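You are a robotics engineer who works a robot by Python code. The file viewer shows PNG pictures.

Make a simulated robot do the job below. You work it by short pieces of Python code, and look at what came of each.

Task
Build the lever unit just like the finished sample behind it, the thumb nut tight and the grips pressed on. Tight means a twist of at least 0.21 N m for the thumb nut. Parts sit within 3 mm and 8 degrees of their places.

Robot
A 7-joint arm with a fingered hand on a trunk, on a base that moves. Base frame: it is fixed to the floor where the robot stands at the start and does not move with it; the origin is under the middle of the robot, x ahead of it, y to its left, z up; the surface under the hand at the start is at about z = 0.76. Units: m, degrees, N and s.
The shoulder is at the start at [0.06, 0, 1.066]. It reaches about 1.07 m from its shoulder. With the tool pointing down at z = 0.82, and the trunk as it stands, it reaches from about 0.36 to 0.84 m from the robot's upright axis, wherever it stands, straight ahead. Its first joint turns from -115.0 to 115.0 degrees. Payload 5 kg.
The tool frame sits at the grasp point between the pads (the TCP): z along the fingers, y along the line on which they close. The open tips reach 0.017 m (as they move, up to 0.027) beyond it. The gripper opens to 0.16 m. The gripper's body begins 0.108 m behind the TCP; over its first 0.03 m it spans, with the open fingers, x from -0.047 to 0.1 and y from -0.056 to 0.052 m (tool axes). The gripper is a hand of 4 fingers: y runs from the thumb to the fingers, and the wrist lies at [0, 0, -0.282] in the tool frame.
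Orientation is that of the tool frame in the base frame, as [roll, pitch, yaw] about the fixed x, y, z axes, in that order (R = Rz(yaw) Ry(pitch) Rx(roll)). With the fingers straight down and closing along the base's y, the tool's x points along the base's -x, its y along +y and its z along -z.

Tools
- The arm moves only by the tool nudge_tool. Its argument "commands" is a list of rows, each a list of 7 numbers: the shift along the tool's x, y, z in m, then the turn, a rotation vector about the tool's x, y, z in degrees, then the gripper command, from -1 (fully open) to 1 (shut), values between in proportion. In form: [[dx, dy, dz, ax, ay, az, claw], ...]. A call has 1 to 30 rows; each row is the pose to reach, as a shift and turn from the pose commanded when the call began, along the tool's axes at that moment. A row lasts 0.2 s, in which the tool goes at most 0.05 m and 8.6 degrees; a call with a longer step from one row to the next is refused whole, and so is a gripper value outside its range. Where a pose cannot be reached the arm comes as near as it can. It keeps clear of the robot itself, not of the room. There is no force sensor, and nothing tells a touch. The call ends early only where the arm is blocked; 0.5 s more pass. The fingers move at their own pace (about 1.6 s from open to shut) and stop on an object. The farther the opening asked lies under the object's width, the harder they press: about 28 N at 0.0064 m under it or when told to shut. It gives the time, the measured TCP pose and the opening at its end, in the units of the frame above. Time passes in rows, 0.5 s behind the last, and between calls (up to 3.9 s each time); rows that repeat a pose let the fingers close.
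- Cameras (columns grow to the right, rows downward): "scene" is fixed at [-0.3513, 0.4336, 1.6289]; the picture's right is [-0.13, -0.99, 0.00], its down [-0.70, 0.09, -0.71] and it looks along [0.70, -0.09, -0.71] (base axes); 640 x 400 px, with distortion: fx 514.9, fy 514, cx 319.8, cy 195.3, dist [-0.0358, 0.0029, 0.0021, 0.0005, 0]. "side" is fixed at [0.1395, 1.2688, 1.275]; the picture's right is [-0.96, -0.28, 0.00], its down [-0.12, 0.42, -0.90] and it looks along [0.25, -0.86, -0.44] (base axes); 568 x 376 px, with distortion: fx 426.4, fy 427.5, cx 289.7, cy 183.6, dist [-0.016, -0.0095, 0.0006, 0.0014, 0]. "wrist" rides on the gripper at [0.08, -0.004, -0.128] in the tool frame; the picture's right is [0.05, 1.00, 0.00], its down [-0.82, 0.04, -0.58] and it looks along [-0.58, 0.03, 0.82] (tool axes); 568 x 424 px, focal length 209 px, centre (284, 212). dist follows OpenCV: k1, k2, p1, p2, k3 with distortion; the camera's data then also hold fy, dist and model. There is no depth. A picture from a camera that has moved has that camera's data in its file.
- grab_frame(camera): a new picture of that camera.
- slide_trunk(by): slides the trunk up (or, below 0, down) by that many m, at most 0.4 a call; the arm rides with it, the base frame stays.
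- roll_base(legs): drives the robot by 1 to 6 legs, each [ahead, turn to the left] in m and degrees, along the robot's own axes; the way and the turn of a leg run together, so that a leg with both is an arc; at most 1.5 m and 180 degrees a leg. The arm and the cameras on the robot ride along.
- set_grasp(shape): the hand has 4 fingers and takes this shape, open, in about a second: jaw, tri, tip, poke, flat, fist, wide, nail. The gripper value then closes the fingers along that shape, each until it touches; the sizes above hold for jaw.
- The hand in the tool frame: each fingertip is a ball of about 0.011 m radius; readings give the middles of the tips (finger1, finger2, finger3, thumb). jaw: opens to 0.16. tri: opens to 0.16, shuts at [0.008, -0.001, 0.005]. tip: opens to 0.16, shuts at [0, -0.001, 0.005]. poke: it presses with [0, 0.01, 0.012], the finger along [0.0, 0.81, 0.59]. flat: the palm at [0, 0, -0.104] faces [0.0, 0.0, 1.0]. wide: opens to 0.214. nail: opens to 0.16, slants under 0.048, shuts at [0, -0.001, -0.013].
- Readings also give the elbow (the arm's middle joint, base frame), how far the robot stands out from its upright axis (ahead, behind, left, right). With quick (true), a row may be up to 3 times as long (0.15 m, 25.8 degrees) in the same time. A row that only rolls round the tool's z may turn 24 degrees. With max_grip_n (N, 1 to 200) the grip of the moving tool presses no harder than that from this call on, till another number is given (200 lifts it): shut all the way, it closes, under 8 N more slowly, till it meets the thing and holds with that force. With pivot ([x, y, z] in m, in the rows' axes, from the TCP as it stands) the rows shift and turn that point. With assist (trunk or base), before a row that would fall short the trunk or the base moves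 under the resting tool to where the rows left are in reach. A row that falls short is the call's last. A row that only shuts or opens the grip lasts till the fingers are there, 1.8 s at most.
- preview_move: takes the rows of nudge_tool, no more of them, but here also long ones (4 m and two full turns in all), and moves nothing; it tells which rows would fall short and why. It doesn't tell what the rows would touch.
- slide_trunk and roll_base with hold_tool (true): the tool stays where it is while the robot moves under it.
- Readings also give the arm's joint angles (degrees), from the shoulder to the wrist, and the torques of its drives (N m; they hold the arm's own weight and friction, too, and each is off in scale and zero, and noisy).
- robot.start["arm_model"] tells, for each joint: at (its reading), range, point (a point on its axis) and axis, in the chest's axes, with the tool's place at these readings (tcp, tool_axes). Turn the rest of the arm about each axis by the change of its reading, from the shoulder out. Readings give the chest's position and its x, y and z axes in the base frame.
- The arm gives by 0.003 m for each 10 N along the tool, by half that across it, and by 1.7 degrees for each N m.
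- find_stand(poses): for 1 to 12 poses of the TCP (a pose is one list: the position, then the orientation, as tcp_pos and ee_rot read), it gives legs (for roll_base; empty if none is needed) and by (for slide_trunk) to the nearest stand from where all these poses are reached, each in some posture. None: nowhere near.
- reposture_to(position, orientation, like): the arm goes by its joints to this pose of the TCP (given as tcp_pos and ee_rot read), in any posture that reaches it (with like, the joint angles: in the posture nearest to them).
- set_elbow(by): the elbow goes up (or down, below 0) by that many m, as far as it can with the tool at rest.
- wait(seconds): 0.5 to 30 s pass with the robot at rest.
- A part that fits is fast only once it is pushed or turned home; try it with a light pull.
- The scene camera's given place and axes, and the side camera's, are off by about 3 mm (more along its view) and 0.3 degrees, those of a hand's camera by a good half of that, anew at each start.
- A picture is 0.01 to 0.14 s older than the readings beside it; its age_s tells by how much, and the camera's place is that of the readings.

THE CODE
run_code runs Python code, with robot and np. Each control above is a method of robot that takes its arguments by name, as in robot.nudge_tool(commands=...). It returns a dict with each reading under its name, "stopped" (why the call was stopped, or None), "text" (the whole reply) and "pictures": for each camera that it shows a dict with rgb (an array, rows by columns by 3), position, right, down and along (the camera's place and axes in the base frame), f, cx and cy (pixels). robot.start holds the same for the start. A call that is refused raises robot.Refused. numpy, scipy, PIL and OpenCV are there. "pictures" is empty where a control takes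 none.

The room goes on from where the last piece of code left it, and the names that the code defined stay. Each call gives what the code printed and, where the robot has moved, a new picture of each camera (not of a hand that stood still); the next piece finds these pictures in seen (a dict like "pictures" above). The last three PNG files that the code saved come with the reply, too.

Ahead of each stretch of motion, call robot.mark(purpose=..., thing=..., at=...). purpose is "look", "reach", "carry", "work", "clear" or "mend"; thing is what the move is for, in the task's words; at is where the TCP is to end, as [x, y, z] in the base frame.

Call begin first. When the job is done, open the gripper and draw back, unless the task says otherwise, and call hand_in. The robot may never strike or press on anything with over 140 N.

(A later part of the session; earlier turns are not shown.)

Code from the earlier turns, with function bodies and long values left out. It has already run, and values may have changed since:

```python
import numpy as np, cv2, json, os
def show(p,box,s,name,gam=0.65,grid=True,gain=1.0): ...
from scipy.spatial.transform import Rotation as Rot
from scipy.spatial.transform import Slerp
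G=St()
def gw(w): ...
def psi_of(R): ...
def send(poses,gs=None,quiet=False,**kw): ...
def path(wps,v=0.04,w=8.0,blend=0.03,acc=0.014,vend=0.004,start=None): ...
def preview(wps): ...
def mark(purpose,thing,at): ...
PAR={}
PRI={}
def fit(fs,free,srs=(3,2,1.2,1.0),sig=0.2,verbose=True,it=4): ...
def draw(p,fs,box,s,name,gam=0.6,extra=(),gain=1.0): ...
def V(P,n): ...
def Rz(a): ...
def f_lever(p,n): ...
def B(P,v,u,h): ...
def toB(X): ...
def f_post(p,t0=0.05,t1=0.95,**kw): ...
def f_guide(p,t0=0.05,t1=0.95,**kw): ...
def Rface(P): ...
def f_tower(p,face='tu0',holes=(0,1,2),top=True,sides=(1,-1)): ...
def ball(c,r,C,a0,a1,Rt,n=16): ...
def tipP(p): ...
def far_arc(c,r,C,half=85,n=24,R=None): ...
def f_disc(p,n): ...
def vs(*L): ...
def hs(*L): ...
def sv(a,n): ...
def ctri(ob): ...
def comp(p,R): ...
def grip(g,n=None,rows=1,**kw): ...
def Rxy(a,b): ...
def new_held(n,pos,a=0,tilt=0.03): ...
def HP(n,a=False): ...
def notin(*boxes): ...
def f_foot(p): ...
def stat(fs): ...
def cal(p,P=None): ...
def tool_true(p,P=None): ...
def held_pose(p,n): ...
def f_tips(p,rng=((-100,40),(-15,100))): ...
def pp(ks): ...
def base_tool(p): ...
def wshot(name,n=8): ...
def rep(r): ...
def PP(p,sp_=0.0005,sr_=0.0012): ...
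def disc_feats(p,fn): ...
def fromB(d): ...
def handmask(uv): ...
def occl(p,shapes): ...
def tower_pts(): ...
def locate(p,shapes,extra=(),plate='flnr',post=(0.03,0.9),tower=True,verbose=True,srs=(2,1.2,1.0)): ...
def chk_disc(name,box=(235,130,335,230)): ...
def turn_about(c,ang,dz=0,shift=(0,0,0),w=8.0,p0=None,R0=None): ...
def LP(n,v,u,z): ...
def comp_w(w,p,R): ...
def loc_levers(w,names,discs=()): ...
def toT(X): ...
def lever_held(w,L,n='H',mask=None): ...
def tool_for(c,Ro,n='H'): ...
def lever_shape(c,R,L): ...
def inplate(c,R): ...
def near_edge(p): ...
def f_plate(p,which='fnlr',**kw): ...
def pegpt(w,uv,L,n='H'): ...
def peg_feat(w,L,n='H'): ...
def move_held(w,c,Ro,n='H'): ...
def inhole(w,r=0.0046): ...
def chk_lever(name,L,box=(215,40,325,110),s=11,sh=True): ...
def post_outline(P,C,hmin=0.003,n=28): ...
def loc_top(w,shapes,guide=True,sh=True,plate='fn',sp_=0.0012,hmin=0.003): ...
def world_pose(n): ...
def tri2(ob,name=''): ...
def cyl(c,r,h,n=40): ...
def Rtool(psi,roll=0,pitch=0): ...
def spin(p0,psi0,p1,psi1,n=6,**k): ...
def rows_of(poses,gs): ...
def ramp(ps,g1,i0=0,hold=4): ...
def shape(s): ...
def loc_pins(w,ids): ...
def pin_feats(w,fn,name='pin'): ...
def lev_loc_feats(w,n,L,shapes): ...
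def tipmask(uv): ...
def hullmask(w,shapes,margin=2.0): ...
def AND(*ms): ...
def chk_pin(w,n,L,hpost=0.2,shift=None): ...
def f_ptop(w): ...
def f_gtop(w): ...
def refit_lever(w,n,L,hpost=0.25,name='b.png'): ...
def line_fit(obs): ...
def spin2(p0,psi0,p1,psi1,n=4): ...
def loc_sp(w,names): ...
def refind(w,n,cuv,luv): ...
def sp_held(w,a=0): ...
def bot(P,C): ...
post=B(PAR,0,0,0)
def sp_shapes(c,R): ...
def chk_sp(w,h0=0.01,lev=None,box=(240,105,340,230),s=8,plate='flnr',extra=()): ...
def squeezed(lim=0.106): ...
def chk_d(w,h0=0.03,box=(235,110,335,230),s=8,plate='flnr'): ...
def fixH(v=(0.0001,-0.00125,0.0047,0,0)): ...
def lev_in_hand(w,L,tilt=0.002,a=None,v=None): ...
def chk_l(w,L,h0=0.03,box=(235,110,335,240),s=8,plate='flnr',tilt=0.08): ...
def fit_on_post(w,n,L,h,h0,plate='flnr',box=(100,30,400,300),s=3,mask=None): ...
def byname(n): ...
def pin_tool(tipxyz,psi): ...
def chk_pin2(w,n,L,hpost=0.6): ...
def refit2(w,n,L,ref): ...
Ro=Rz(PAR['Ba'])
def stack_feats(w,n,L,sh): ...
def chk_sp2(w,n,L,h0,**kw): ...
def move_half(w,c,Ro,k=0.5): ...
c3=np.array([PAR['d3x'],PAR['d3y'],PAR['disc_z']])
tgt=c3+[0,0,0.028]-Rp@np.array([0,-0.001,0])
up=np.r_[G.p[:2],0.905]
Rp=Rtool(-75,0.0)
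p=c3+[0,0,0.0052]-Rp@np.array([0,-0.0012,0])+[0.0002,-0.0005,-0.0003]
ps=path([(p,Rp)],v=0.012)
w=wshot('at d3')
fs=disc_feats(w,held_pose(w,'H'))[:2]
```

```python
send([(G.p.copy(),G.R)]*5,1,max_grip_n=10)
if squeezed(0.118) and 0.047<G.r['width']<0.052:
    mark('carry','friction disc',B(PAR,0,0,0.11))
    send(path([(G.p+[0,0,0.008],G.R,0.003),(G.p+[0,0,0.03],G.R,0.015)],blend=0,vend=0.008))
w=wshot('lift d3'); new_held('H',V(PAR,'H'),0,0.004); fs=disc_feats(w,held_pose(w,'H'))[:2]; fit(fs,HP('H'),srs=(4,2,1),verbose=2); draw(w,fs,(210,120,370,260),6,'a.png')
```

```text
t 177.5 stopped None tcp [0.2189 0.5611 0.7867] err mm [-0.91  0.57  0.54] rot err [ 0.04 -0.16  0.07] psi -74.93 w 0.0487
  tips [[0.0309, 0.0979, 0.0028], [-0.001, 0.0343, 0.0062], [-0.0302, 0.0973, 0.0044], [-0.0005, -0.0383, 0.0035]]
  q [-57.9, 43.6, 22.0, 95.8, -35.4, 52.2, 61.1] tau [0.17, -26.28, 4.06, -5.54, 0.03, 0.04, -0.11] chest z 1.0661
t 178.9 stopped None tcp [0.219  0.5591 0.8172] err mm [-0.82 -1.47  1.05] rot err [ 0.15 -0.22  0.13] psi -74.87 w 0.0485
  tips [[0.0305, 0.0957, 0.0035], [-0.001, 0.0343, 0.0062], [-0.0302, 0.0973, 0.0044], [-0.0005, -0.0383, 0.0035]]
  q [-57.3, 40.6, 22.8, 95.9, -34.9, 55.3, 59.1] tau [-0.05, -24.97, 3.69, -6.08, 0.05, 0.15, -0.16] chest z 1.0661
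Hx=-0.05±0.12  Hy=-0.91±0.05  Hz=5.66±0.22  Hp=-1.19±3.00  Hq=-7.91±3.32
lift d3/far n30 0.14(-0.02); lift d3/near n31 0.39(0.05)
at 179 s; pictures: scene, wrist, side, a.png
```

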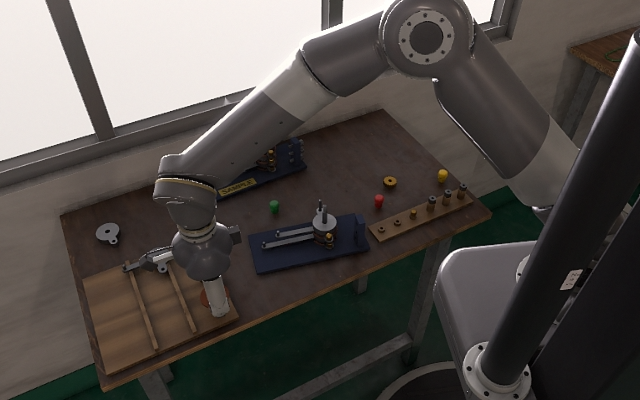

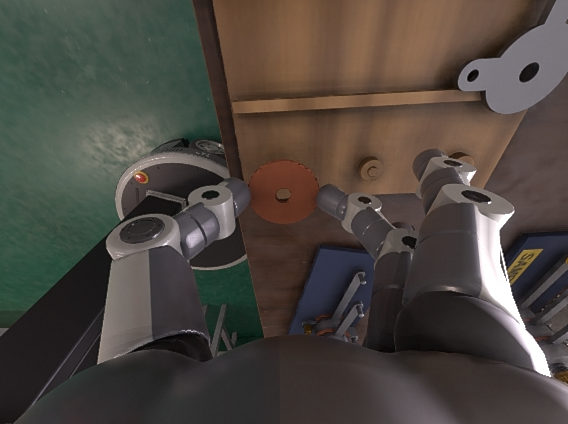

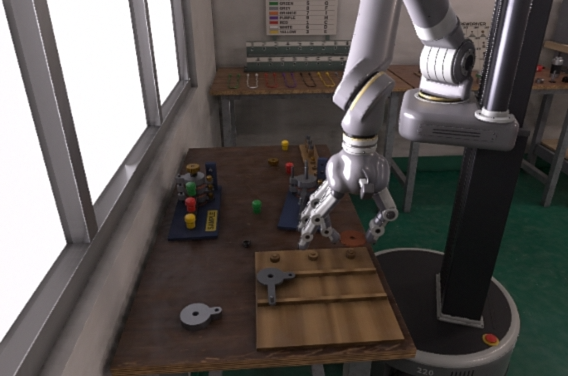

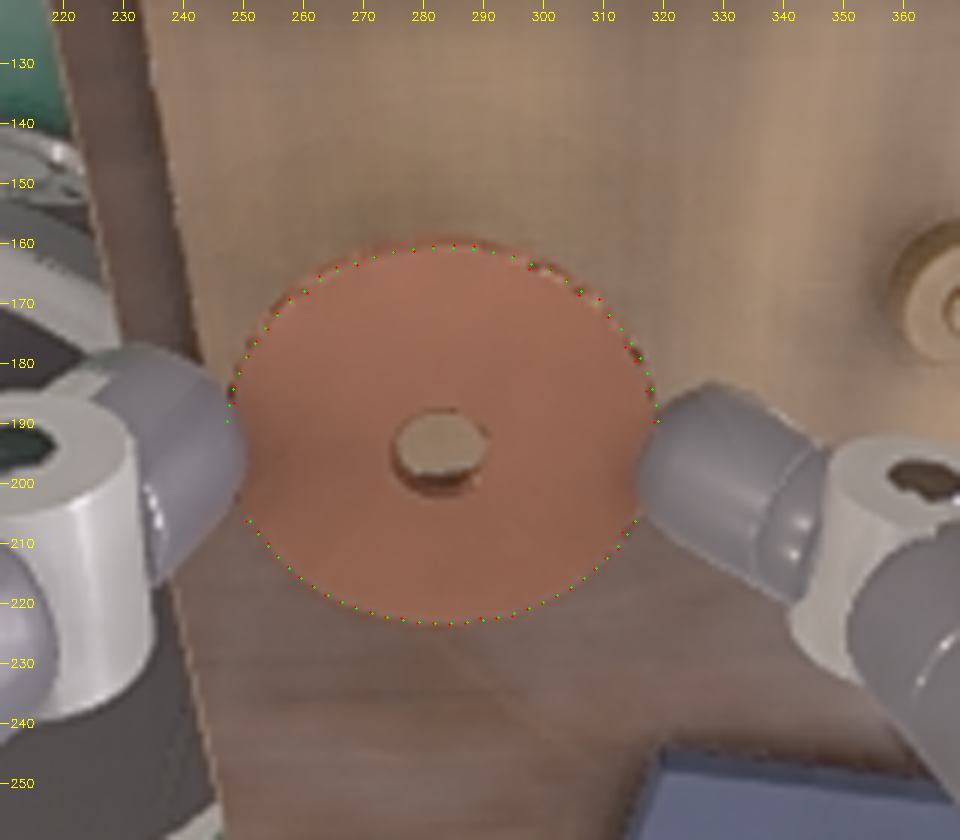

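```python
H3=(0.0001,-0.0009,0.0055,0,0)
for k,x in zip('xyzpq',H3): PAR['H'+k]=x; PRI['H'+k]=(x,0.003)
Ro2=Rz(np.radians(-135)); pt,Rt=tool_for(B(PAR,0,0,0.1025),Ro2); print(pt)
mid=np.r_[G.p[:2]*0.7+pt[:2]*0.3,0.893]
ps=path([(mid,Rtool(-97,0)),(np.r_[pt[:2],0.893],Rt),(pt,Rt,0.008)],v=0.04,blend=0.012,acc=0.012); print(np.array([toB(p)*1e3 for p,_ in ps]).round(0)[-5:]); send(ps)
w=wshot('d3 over post'); chk_d(w,h0=0.055,box=(245,125,325,230),s=9); fixH(H3)
```

```text
[0.3703 0.3312 0.8783]
[[-18.  40. 123.]
 [ -7.  16. 123.]
 [ -1.   2. 121.]
 [  0.  -1. 115.]
 [  0.  -1. 108.]]
t 181.7 stopped None tcp [0.3698 0.3321 0.8782] err mm [-0.4   0.89 -0.11] rot err [-0.04 -0.2  -0.1 ] psi -135.10 w 0.0485
  tips [[0.0305, 0.0957, 0.0035], [-0.0001, 0.0328, 0.0063], [-0.0304, 0.0967, 0.004], [-0.0005, -0.0383, 0.0035]]
  q [-38.5, 18.3, 9.5, 119.3, -17.4, 49.6, 82.8] tau [-0.04, -18.99, 0.8, -5.45, -0.05, -0.02, -0.08] chest z 1.0661
Hx=1.14±0.10  Hy=-0.95±0.04  Hz=4.26±0.17  Hp=-2.88±2.41  Hq=-4.40±2.60
d3 over post_dx=0.81±0.10  d3 over post_dy=-0.22±0.19  d3 over post_dz=0.73±0.27  d3 over post_rx=0.84±1.12  d3 over post_ry=0.39±1.06  d3 over post_rz=0.14±0.92
d3 over post/plf n37 0.43(0.30); d3 over post/pll n16 0.05(-0.02); d3 over post/pln n22 0.10(-0.10); d3 over post/plr n5 0.72(-0.72); d3 over post/guide n48 0.14(-0.02)
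top v,u,h [  1.32   1.26 104.36] tilt [0.12 0.03] yaw -143.59 true-cmd [0.4067 0.67   0.6215]
fixed v,u,h [  0.52   0.6  103.12] tilt [-0.18  0.01] yaw -143.59
at 182 s; pictures: scene, wrist, side, a.png
```

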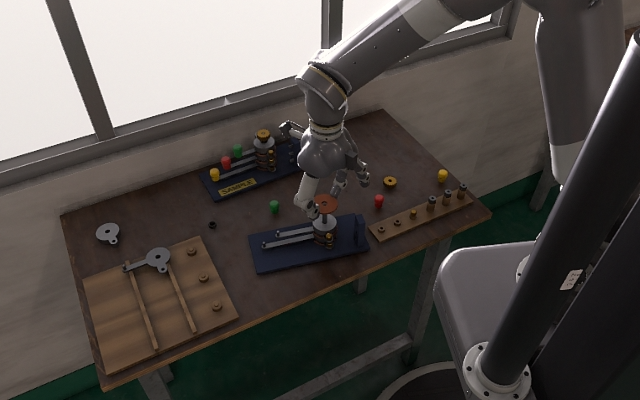

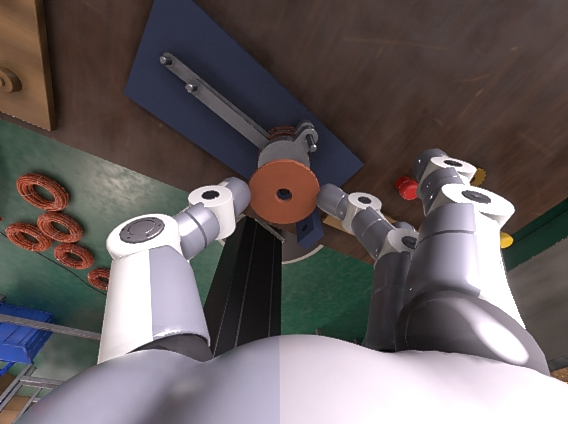

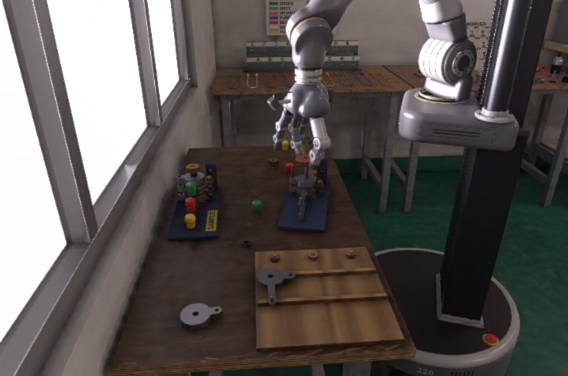

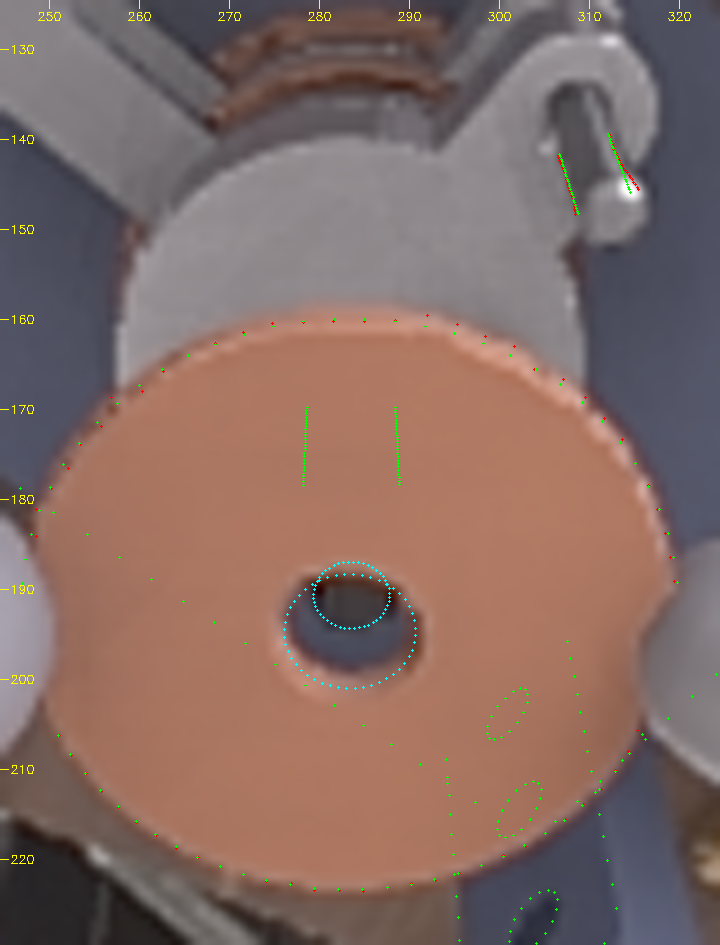

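```python
p,R=move_half(w,B(PAR,0,0,0.0825),Ro2); print((p-G.p)*1e3)
send(path([(p,R)],v=0.005))
w=wshot('d3 on thread'); chk_d(w,h0=0.055,box=(255,165,315,225),s=14); fixH(H3)
```

```text
[ -0.2033  -0.335  -20.3108]
t 183.1 stopped None tcp [0.3708 0.3301 0.8585] err mm [ 0.8  -0.81  0.49] rot err [ 0.18 -0.25  0.03] psi -134.88 w 0.0485
  tips [[0.0305, 0.0957, 0.0035], [-0.0001, 0.0328, 0.0063], [-0.0304, 0.0967, 0.004], [-0.0005, -0.0383, 0.0035]]
  q [-38.6, 20.3, 9.2, 120.1, -17.0, 46.3, 83.9] tau [0.17, -19.4, 0.69, -5.56, 0.08, 0.12, -0.12] chest z 1.0661
Hx=0.94±0.09  Hy=-0.95±0.04  Hz=4.45±0.17  Hp=-1.32±2.38  Hq=-3.92±2.58
d3 on thread_dx=0.65±0.08  d3 on thread_dy=-0.34±0.16  d3 on thread_dz=-0.03±0.23  d3 on thread_rx=0.17±1.09  d3 on thread_ry=-0.13±1.02  d3 on thread_rz=-0.92±0.89
d3 on thread/plf n32 0.23(0.07); d3 on thread/pll n14 0.13(0.01); d3 on thread/pln n19 0.08(-0.03); d3 on thread/plr n3 0.14(-0.14); d3 on thread/guide n48 0.13(0.01)
top v,u,h [ 1.67 -1.11 83.7 ] tilt [ 0.12 -0.09] yaw -143.43 true-cmd [ 1.4527 -1.1516  0.4552]
fixed v,u,h [ 1.02 -1.64 82.65] tilt [-0.1  -0.16] yaw -143.43
at 183 s; pictures: scene, wrist, side, a.png
```

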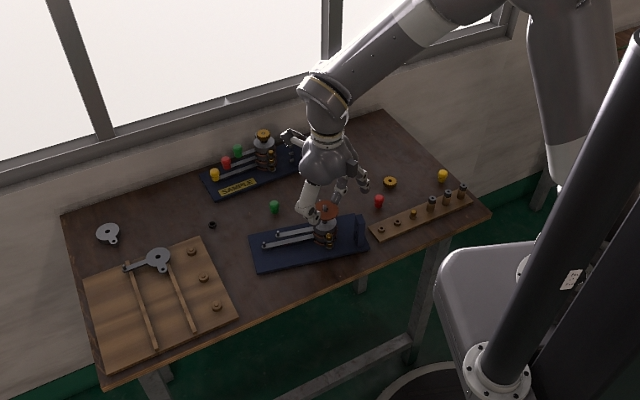

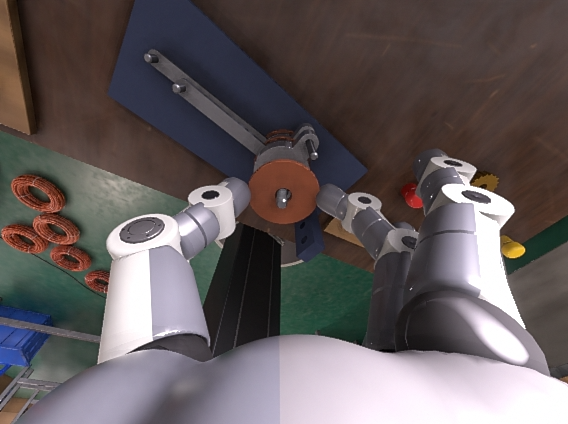

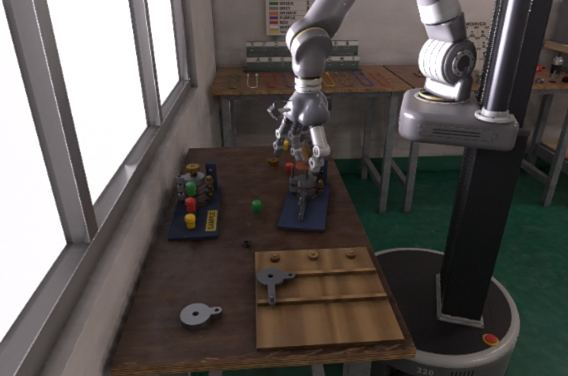

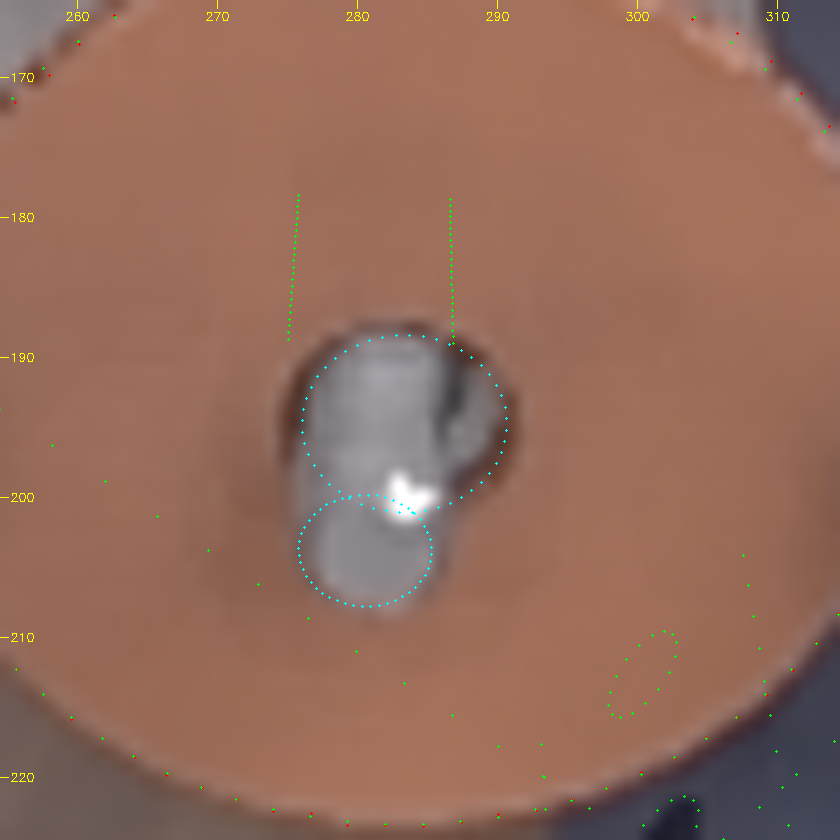

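```python
p,R=move_half(w,B(PAR,0.0001,-0.0001,0.068),Ro2,0.55); print((p-G.p)*1e3)
p1=p.copy(); p1[2]=G.p[2]-0.001
send([(p1,R)]+path([(p,R)],v=0.005,start=(p1,R),vend=0.005))
w=wshot('d3 past shoulder'); chk_d(w,h0=0.055,box=(235,130,335,240),s=8); Hn=V(PAR,'H'); fixH(H3)
if abs(Hn[2]-0.005)<0.0013 and abs(Hn[0]-0.0005)<0.0013:
    p,R=move_half(w,B(PAR,0,0,0.0505),Ro2); print((p-G.p)*1e3)
    send(path([(p,R)],v=0.008,vend=0.003))
    w=wshot('d3 down'); chk_d(w,box=(235,130,335,240),s=8,h0=0.06); fixH(H3)
```

```text
[ -0.482    0.8843 -14.4396]
t 184.3 stopped None tcp [0.3696 0.3319 0.8439] err mm [0.08 0.2  0.37] rot err [ 0.05 -0.11 -0.05] psi -135.03 w 0.0484
  tips [[0.0305, 0.0957, 0.0035], [0.0003, 0.0338, 0.0061], [-0.0304, 0.0967, 0.004], [0.0004, -0.0371, 0.0047]]
  q [-39.0, 22.1, 9.0, 120.1, -17.0, 44.6, 84.9] tau [0.0, -18.56, 0.71, -5.35, 0.01, 0.03, -0.09] chest z 1.0661
Hx=0.72±0.09  Hy=-0.92±0.04  Hz=4.98±0.17  Hp=1.98±2.41  Hq=-4.23±2.57
d3 past shoulder_dx=0.36±0.07  d3 past shoulder_dy=-1.49±0.16  d3 past shoulder_dz=0.45±0.25  d3 past shoulder_rx=0.58±1.11  d3 past shoulder_ry=0.24±1.05  d3 past shoulder_rz=-0.36±0.92
d3 past shoulder/plf n33 0.40(0.04); d3 past shoulder/pll n13 0.10(-0.01); d3 past shoulder/pln n18 0.07(-0.02); d3 past shoulder/plr n2 0.55(-0.55); d3 past shoulder/guide n47 0.15(0.04)
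top v,u,h [ 0.12 -0.32 69.08] tilt [0.3  0.32] yaw -143.55 true-cmd [ 0.4426 -1.2887  0.8184]
fixed v,u,h [-0.37 -0.7  68.57] tilt [0.18 0.09] yaw -143.55
[  0.464    0.0951 -17.6589]
t 185.3 stopped None tcp [0.369  0.3318 0.8274] err mm [-1.02 -0.06  1.54] rot err [-0.19  0.13 -0.13] psi -135.05 w 0.0481
  tips [[0.0305, 0.0957, 0.0035], [0.0003, 0.0338, 0.0061], [-0.0304, 0.0967, 0.004], [0.0004, -0.0371, 0.0047]]
  q [-39.5, 24.2, 8.6, 120.3, -16.8, 42.0, 86.2] tau [-0.42, -18.88, 0.99, -5.12, 0.17, 0.14, -0.07] chest z 1.0661
Hx=0.74±0.09  Hy=-0.95±0.04  Hz=4.85±0.17  Hp=7.02±2.46  Hq=-1.79±2.58
d3 down_dx=0.92±0.06  d3 down_dy=-0.55±0.15  d3 down_dz=-0.31±0.26  d3 down_rx=0.08±1.12  d3 down_ry=-0.56±1.06  d3 down_rz=-0.56±0.88
d3 down/plf n33 0.22(0.02); d3 down/pll n14 0.16(-0.03); d3 down/pln n16 0.14(0.06); d3 down/guide n38 0.17(0.03)
top v,u,h [ 0.15  0.48 51.96] tilt [0.08 0.62] yaw -143.58 true-cmd [-0.0991 -0.6062  1.2237]
fixed v,u,h [-0.33  0.06 51.31] tilt [0.24 0.24] yaw -143.58
at 185 s; pictures: scene, wrist, side, a.png
```

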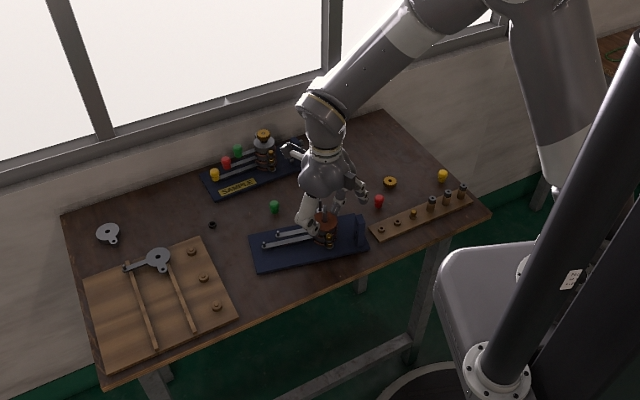

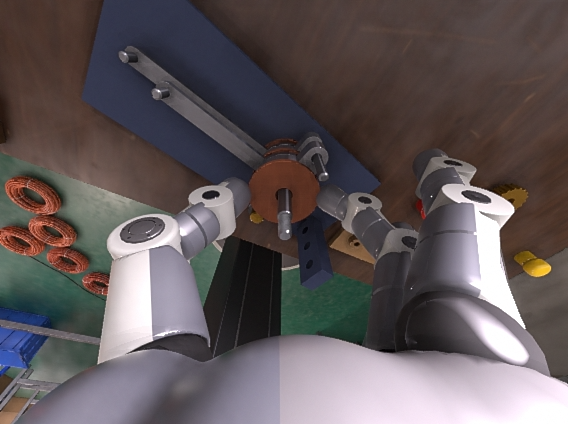

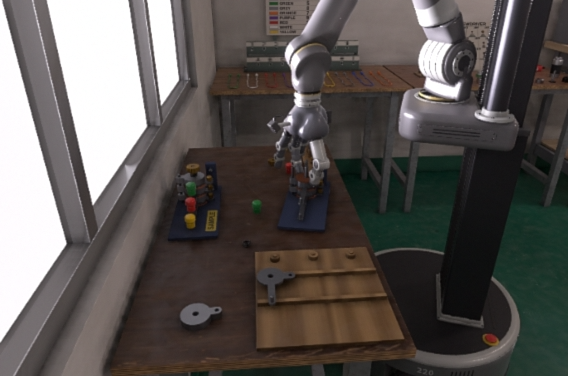

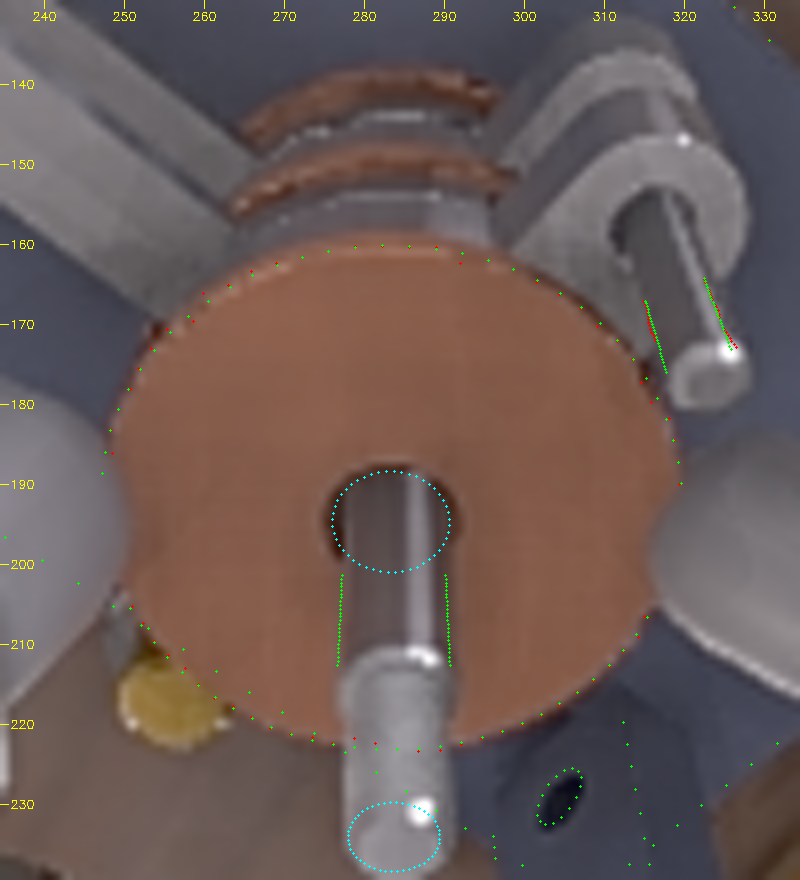

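```python
mark('clear','friction disc',G.p+[0,0,0.07])
send([(G.p+[0,0,-0.001],G.R)]*3,[gw(0.054),gw(0.060),gw(0.064)])
w=wshot('d3 released',4); show(w,(220,120,360,260),5,'b.png')
cS=np.array([PAR['LSx'],PAR['LSy'],0.7824]); aS=PAR['LSa']; print(cS,np.degrees(aS))
Rp=Rtool(np.degrees(aS)-145,0.5); up=np.r_[post[:2],0.905]
tgt=cS+[0,0,0.027]-Rp@np.array([0,-0.001,0])
r=preview([(up,G.R),(tgt,Rp),(tgt-[0,0,0.025],Rp)])
if G.r['width']>0.06 and 'every row' in r['text']:
    mark('reach','short lever',cS+[0,0,0.004])
    ps=path([(up,G.R),(np.r_[cS[:2]*0.8+up[:2]*0.2,0.87],Rp),(tgt,Rp)],v=0.04,blend=0.015)
    print(np.array([toB(p)*1e3 for p,_ in ps]).round(0)[:5])
    send(ps)
    w=wshot('above LS'); fl=f_lever(w,'LS')
    for f in fl: f.mask=lambda uv:~(((uv[:,0]<243)&(uv[:,1]>172))|((uv[:,0]>325)&(uv[:,1]>178)))
    fit(fl,PP(w,0.0015,0.001),srs=(3,1.5,1),verbose=1); stat(fl); draw(w,fl,(140,40,420,260),4,'a.png')
    tp,Rt=tool_true(w); print('true-cmd',(tp-w['cp'])*1e3,'hub in tool',Rt.T@(cS-tp)*1e3)
```

```text
t 187.0 stopped None tcp [0.3687 0.3323 0.8249] err mm [-1.38  0.47  0.03] rot err [-0.12  0.15 -0.08] psi -135.01 w 0.0631
  tips [[0.0302, 0.1255, -0.0151], [0.0004, 0.0427, 0.0065], [-0.0298, 0.1249, -0.0148], [0.0, -0.0445, 0.0035]]
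  q [-39.5, 24.3, 8.6, 120.3, -16.8, 41.7, 86.3] tau [-0.21, -19.72, 0.45, -4.63, 0.02, 0.07, -0.14] chest z 1.0661
[0.3473 0.6817 0.7824] 20.868066092329617
every row is in reach
fingertips at the last pose, as now bent (base frame): [[0.468, 0.636, 0.801], [0.382, 0.657, 0.779], [0.434, 0.586, 0.801], [0.311, 0.706, 0.78]]
[[  0.  -0.  67.]
 [  0.  -0.  92.]
 [  0.   2. 128.]
 [  3.  38. 130.]
 [  6.  75. 125.]]
t 190.3 stopped None tcp [0.3485 0.6807 0.8086] err mm [ 0.43 -0.43 -0.78] rot err [-0.13  0.39  0.01] psi -124.12 w 0.0631
  tips [[0.0302, 0.1255, -0.0151], [0.0004, 0.0427, 0.0065], [-0.0298, 0.1249, -0.0148], [0.0, -0.0445, 0.0035]]
  q [-62.7, 63.1, 10.3, 50.3, -33.0, 80.0, 82.8] tau [0.72, -33.3, 2.0, -8.04, 0.12, 0.01, -0.1] chest z 1.0656
above LS_dx=0.32±0.05  above LS_dy=-0.72±0.07  above LS_dz=-0.26±0.14  above LS_rx=-0.57±0.94  above LS_ry=-0.05±0.96  above LS_rz=-0.92±0.66
above LS/LShub n44 0.10(-0.06); above LS/LShole n16 0.07(0.07); above LS/LSlugh n12 0.15(0.14); above LS/LSlug n12 0.08(0.07); above LS/LSarm_ n28 0.05(0.03)
true-cmd [ 0.7488 -1.1464 -1.036 ] hub in tool [ 0.6837 -2.3863 25.958 ]
at 190 s; pictures: scene, wrist, side, b.png, a.png
```

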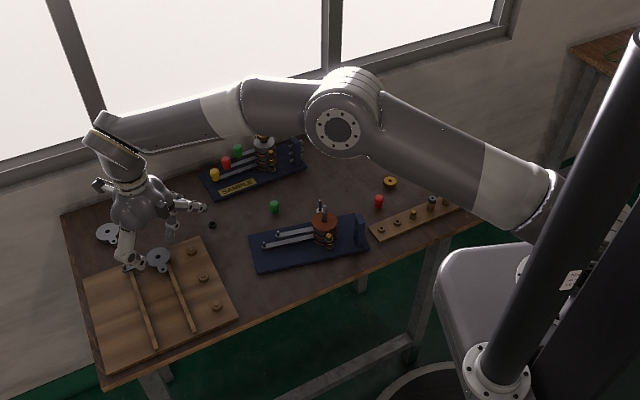

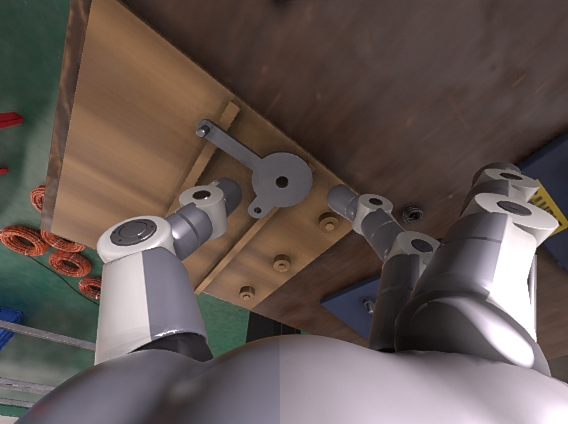

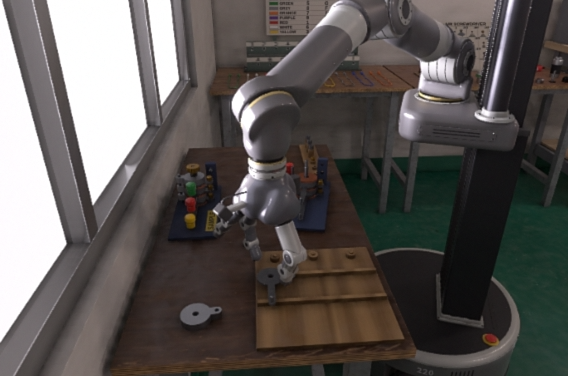

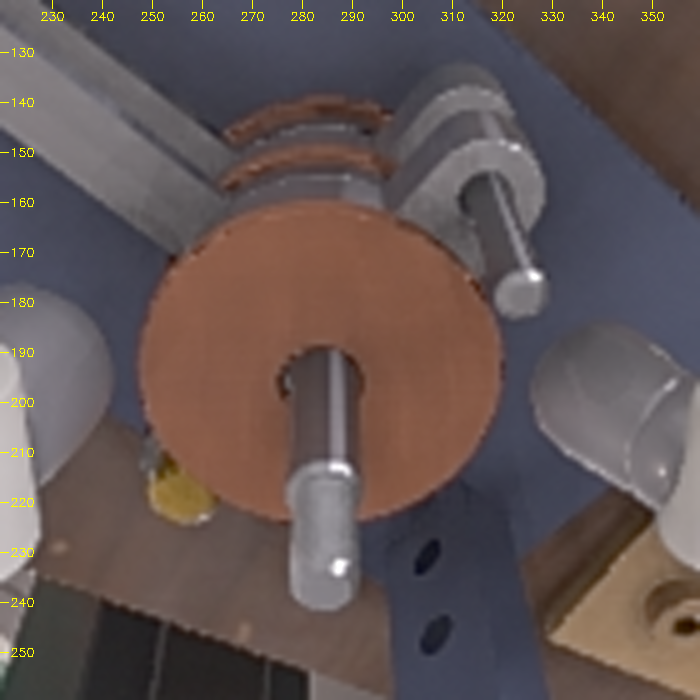

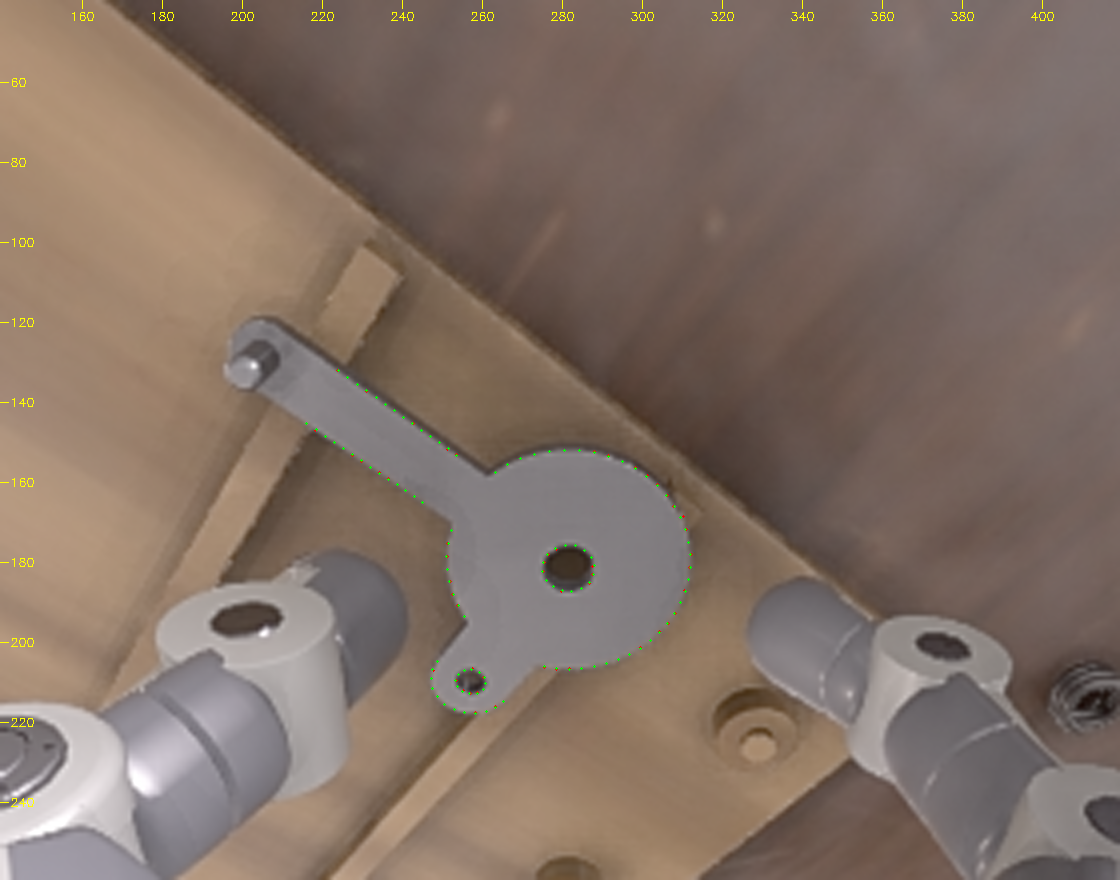

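```python
p0=cS+[0,0,0.0032]-Rp@np.array([0,-0.0012,0]); p,Rc=comp_w(w,p0,Rp); p=p0+0.5*(p-p0); p[2]=p0[2]; print(p)
send(path([(p,Rc)],v=0.012))
w=wshot('at LS'); fs=lev_in_hand(w,'LSl',a=np.radians(145),v=[0,-0.001,0.004]); draw(w,fs,(150,90,380,260),4,'a.png')
```

```text
[0.3479 0.6816 0.7856]
t 191.1 stopped None tcp [0.348  0.6819 0.7869] err mm [0.12 0.32 1.26] rot err [0.17 0.14 0.06] psi -124.04 w 0.063
  tips [[0.0302, 0.1255, -0.0151], [0.0004, 0.0427, 0.0065], [-0.0298, 0.1249, -0.0148], [0.0, -0.0445, 0.0035]]
  q [-63.0, 64.6, 10.2, 50.8, -32.5, 76.8, 84.3] tau [0.2, -32.18, 1.85, -6.62, 0.03, 0.08, -0.04] chest z 1.0656
Hx=-1.07±0.07  Hy=-1.09±0.03  Hz=3.91±0.12  Hp=-3.54±1.70  Hq=-1.85±1.53  Ha=2532.74±0.99
at LS/hhub n32 0.16(0.04); at LS/hhole n16 0.07(0.05); at LS/hlugh n12 0.11(0.11); at LS/hlug n12 0.10(0.04); at LS/harm_ n28 0.04(0.01); at LS/peg n11 0.72(0.72)
at 191 s; pictures: scene, wrist, side, a.png
```

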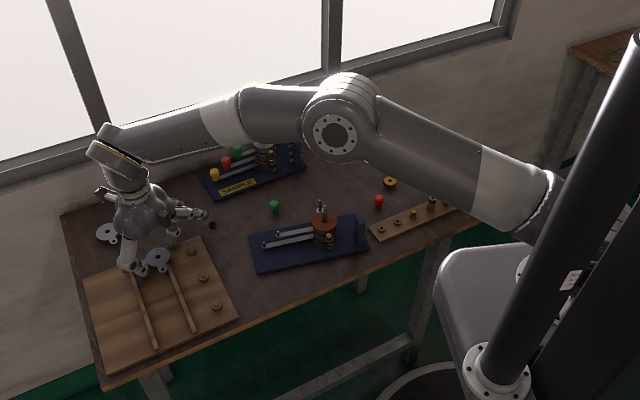

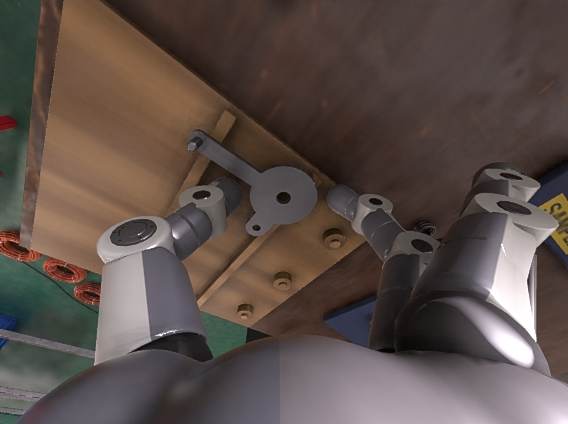

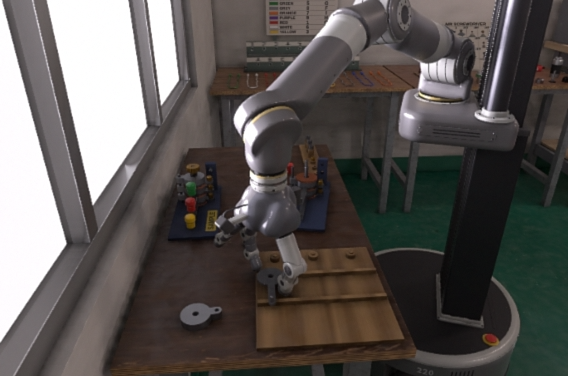

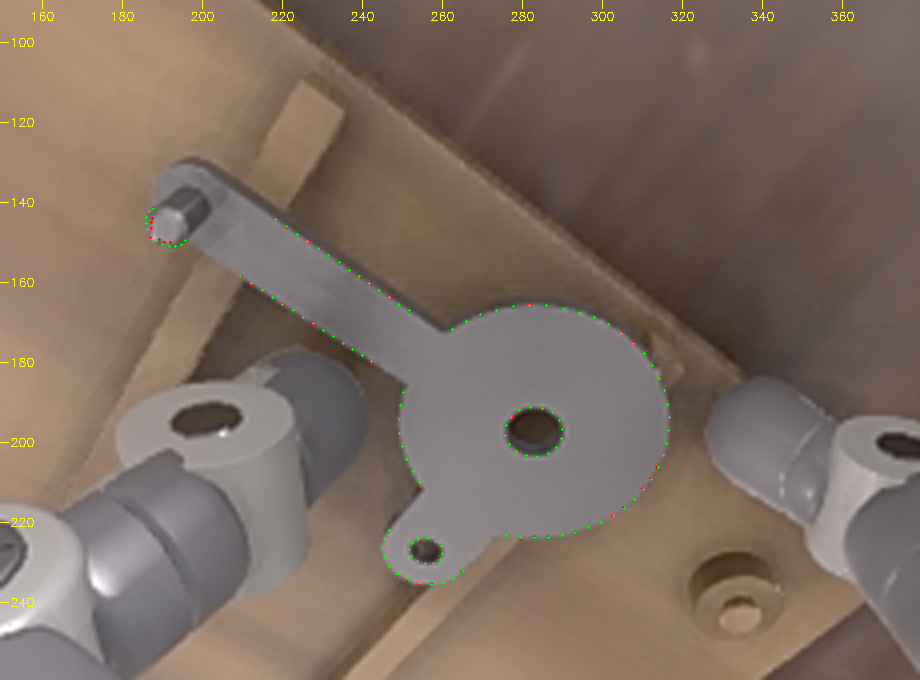

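```python
p=G.p+G.R@np.array([-0.0007,0,0.0004])
send([(p,G.R)]*9,[G.g]+[1]*8,max_grip_n=14)
w=wshot('grip LS',4); fs=lev_in_hand(w,'LSl',0.03)
if squeezed(0.108) and PAR['Hz']<0.0049 and G.r['width']<0.048:
    mark('carry','short lever',B(PAR,0,0,0.11))
    send(path([(G.p+[0,0,0.008],G.R,0.003),(G.p+[0,0,0.025],G.R,0.01)],blend=0,vend=0.006))
    w=wshot('lift LS',6); fs=lev_in_hand(w,'LSl',0.05)
draw(w,fs,(150,90,380,260),4,'a.png')
```

```text
t 193.4 stopped None tcp [0.3464 0.6818 0.7866] err mm [-1.03  0.75  1.37] rot err [0.28 0.44 0.05] psi -124.04 w 0.0448
  tips [[0.0301, 0.1046, -0.0001], [0.0003, 0.0311, 0.0058], [-0.0298, 0.1062, 0.0005], [-0.0003, -0.0365, 0.0043]]
  q [-62.8, 64.3, 10.4, 51.3, -32.2, 76.5, 84.5] tau [0.87, -31.57, 0.81, -7.03, -0.44, 0.01, -0.11] chest z 1.0655
Hx=-0.03±0.09  Hy=-1.23±0.03  Hz=4.11±0.15  Hp=-4.64±3.14  Hq=-3.12±2.36  Ha=2513.85±1.34
grip LS/hhub n34 0.09(-0.04); grip LS/hhole n16 0.09(0.07); grip LS/hlugh n12 0.09(0.09); grip LS/hlug n12 0.11(0.08); grip LS/harm_ n28 0.05(0.01); grip LS/peg n11 0.67(0.67)
t 194.8 stopped None tcp [0.3451 0.6824 0.8094] err mm [-2.35  1.4  -0.79] rot err [0.07 0.05 0.02] psi -124.07 w 0.0445
  tips [[0.0299, 0.0952, 0.0041], [0.0003, 0.0311, 0.0058], [-0.0293, 0.0949, 0.0038], [-0.0003, -0.0365, 0.0043]]
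  q [-63.3, 62.5, 9.9, 51.0, -32.7, 79.0, 83.6] tau [0.14, -34.0, 1.78, -8.82, -0.07, 0.11, -0.17] chest z 1.0655
Hx=0.06±0.08  Hy=-1.10±0.04  Hz=4.21±0.14  Hp=-1.19±3.45  Hq=-25.05±2.51  Ha=2512.83±1.44
lift LS/hhub n34 0.15(0.04); lift LS/hhole n16 0.13(-0.01); lift LS/hlugh n12 0.09(0.01); lift LS/hlug n12 0.14(-0.01); lift LS/harm_ n27 0.10(0.01); lift LS/peg n12 0.43(-0.27)
at 195 s; pictures: scene, wrist, side, a.png
```

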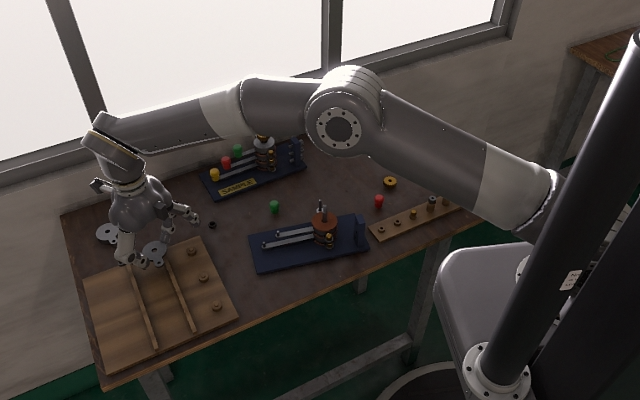

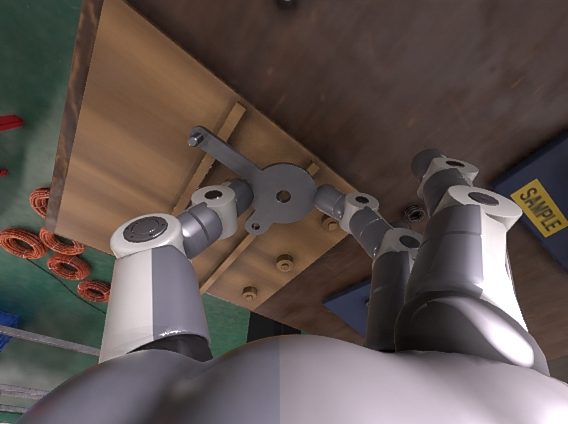

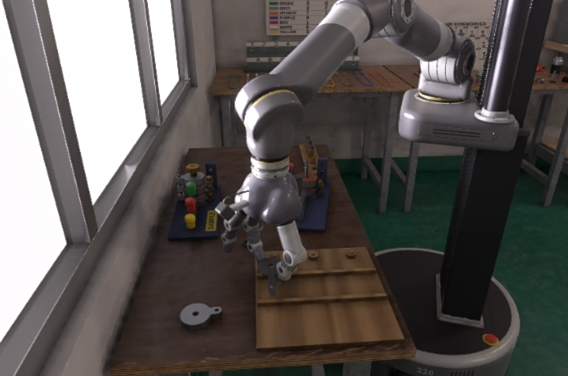

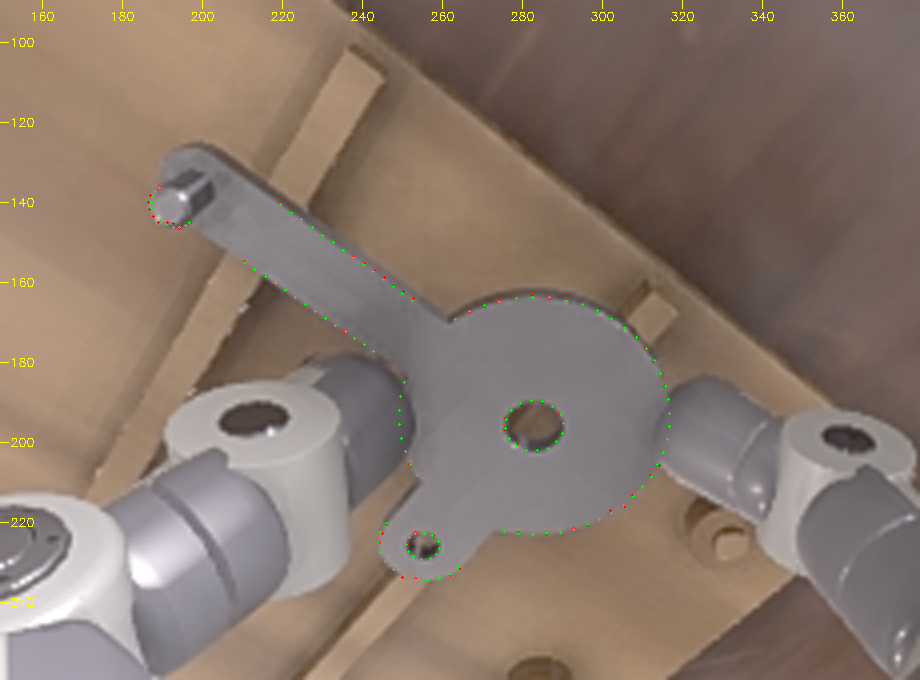

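```python
PAR['Hq']-=0.012
Ro=Rz(PAR['Ba']); pt,Rt=tool_for(B(PAR,0,0,0.1055),Ro); print(pt,psi_of(Rt))
mid=np.r_[G.p[:2]*0.72+pt[:2]*0.28,0.895]
Rm=Slerp([0,1],Rot.from_matrix([G.R,Rt]))(0.4).as_matrix()
ps=path([(G.p+[0,0,0.01],G.R),(mid,Rm),(np.r_[pt[:2],0.895],Rt),(pt,Rt,0.008)],v=0.04,blend=0.012,acc=0.010); print(len(ps)); send(ps)
w=wshot('LS over post'); e=chk_l(w,'LSl',h0=0.056)
```

```text
[0.3703 0.331  0.88  ] -135.47880169538806
15
t 198.3 stopped None tcp [0.368  0.3294 0.8794] err mm [-2.25 -1.59 -0.56] rot err [-0.19  0.01 -0.13] psi -135.61 w 0.0445
  tips [[0.0299, 0.0952, 0.0041], [0.0003, 0.0311, 0.0058], [-0.0293, 0.0949, 0.0038], [0.0004, -0.036, 0.0041]]
  q [-38.9, 16.7, 9.1, 121.2, -16.8, 47.0, 84.3] tau [-0.11, -18.13, 0.59, -6.45, 0.06, -0.06, -0.03] chest z 1.0658
Hx=0.23±0.07  Hy=-1.08±0.04  Hz=3.91±0.12  Hp=7.64±3.54  Hq=-27.42±2.37  Ha=2515.60±1.49
LS over post/hhub n34 0.15(-0.01); LS over post/hhole n16 0.12(-0.06); LS over post/hlugh n12 0.16(0.07); LS over post/hlug n12 0.21(-0.21); LS over post/harm_ n28 0.18(0.08); LS over post/peg n12 0.17(-0.12)
LS over post_dx=1.60±0.10  LS over post_dy=-0.56±0.20  LS over post_dz=0.73±0.25  LS over post_rx=0.72±1.10  LS over post_ry=0.51±1.01  LS over post_rz=-1.16±0.92
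LS over post/plf n36 0.50(0.24); LS over post/pll n17 0.09(-0.01); LS over post/pln n9 0.12(-0.12); LS over post/plr n5 0.02(-0.02); LS over post/guide n48 0.20(-0.07)
top v,u,h [ -0.82  -1.96 105.98] tilt [-0.68  0.23] yaw -0.05 true-cmd [-0.6443 -2.1497  0.1746]
at 198 s; pictures: scene, wrist, side, a.png, b.png
```

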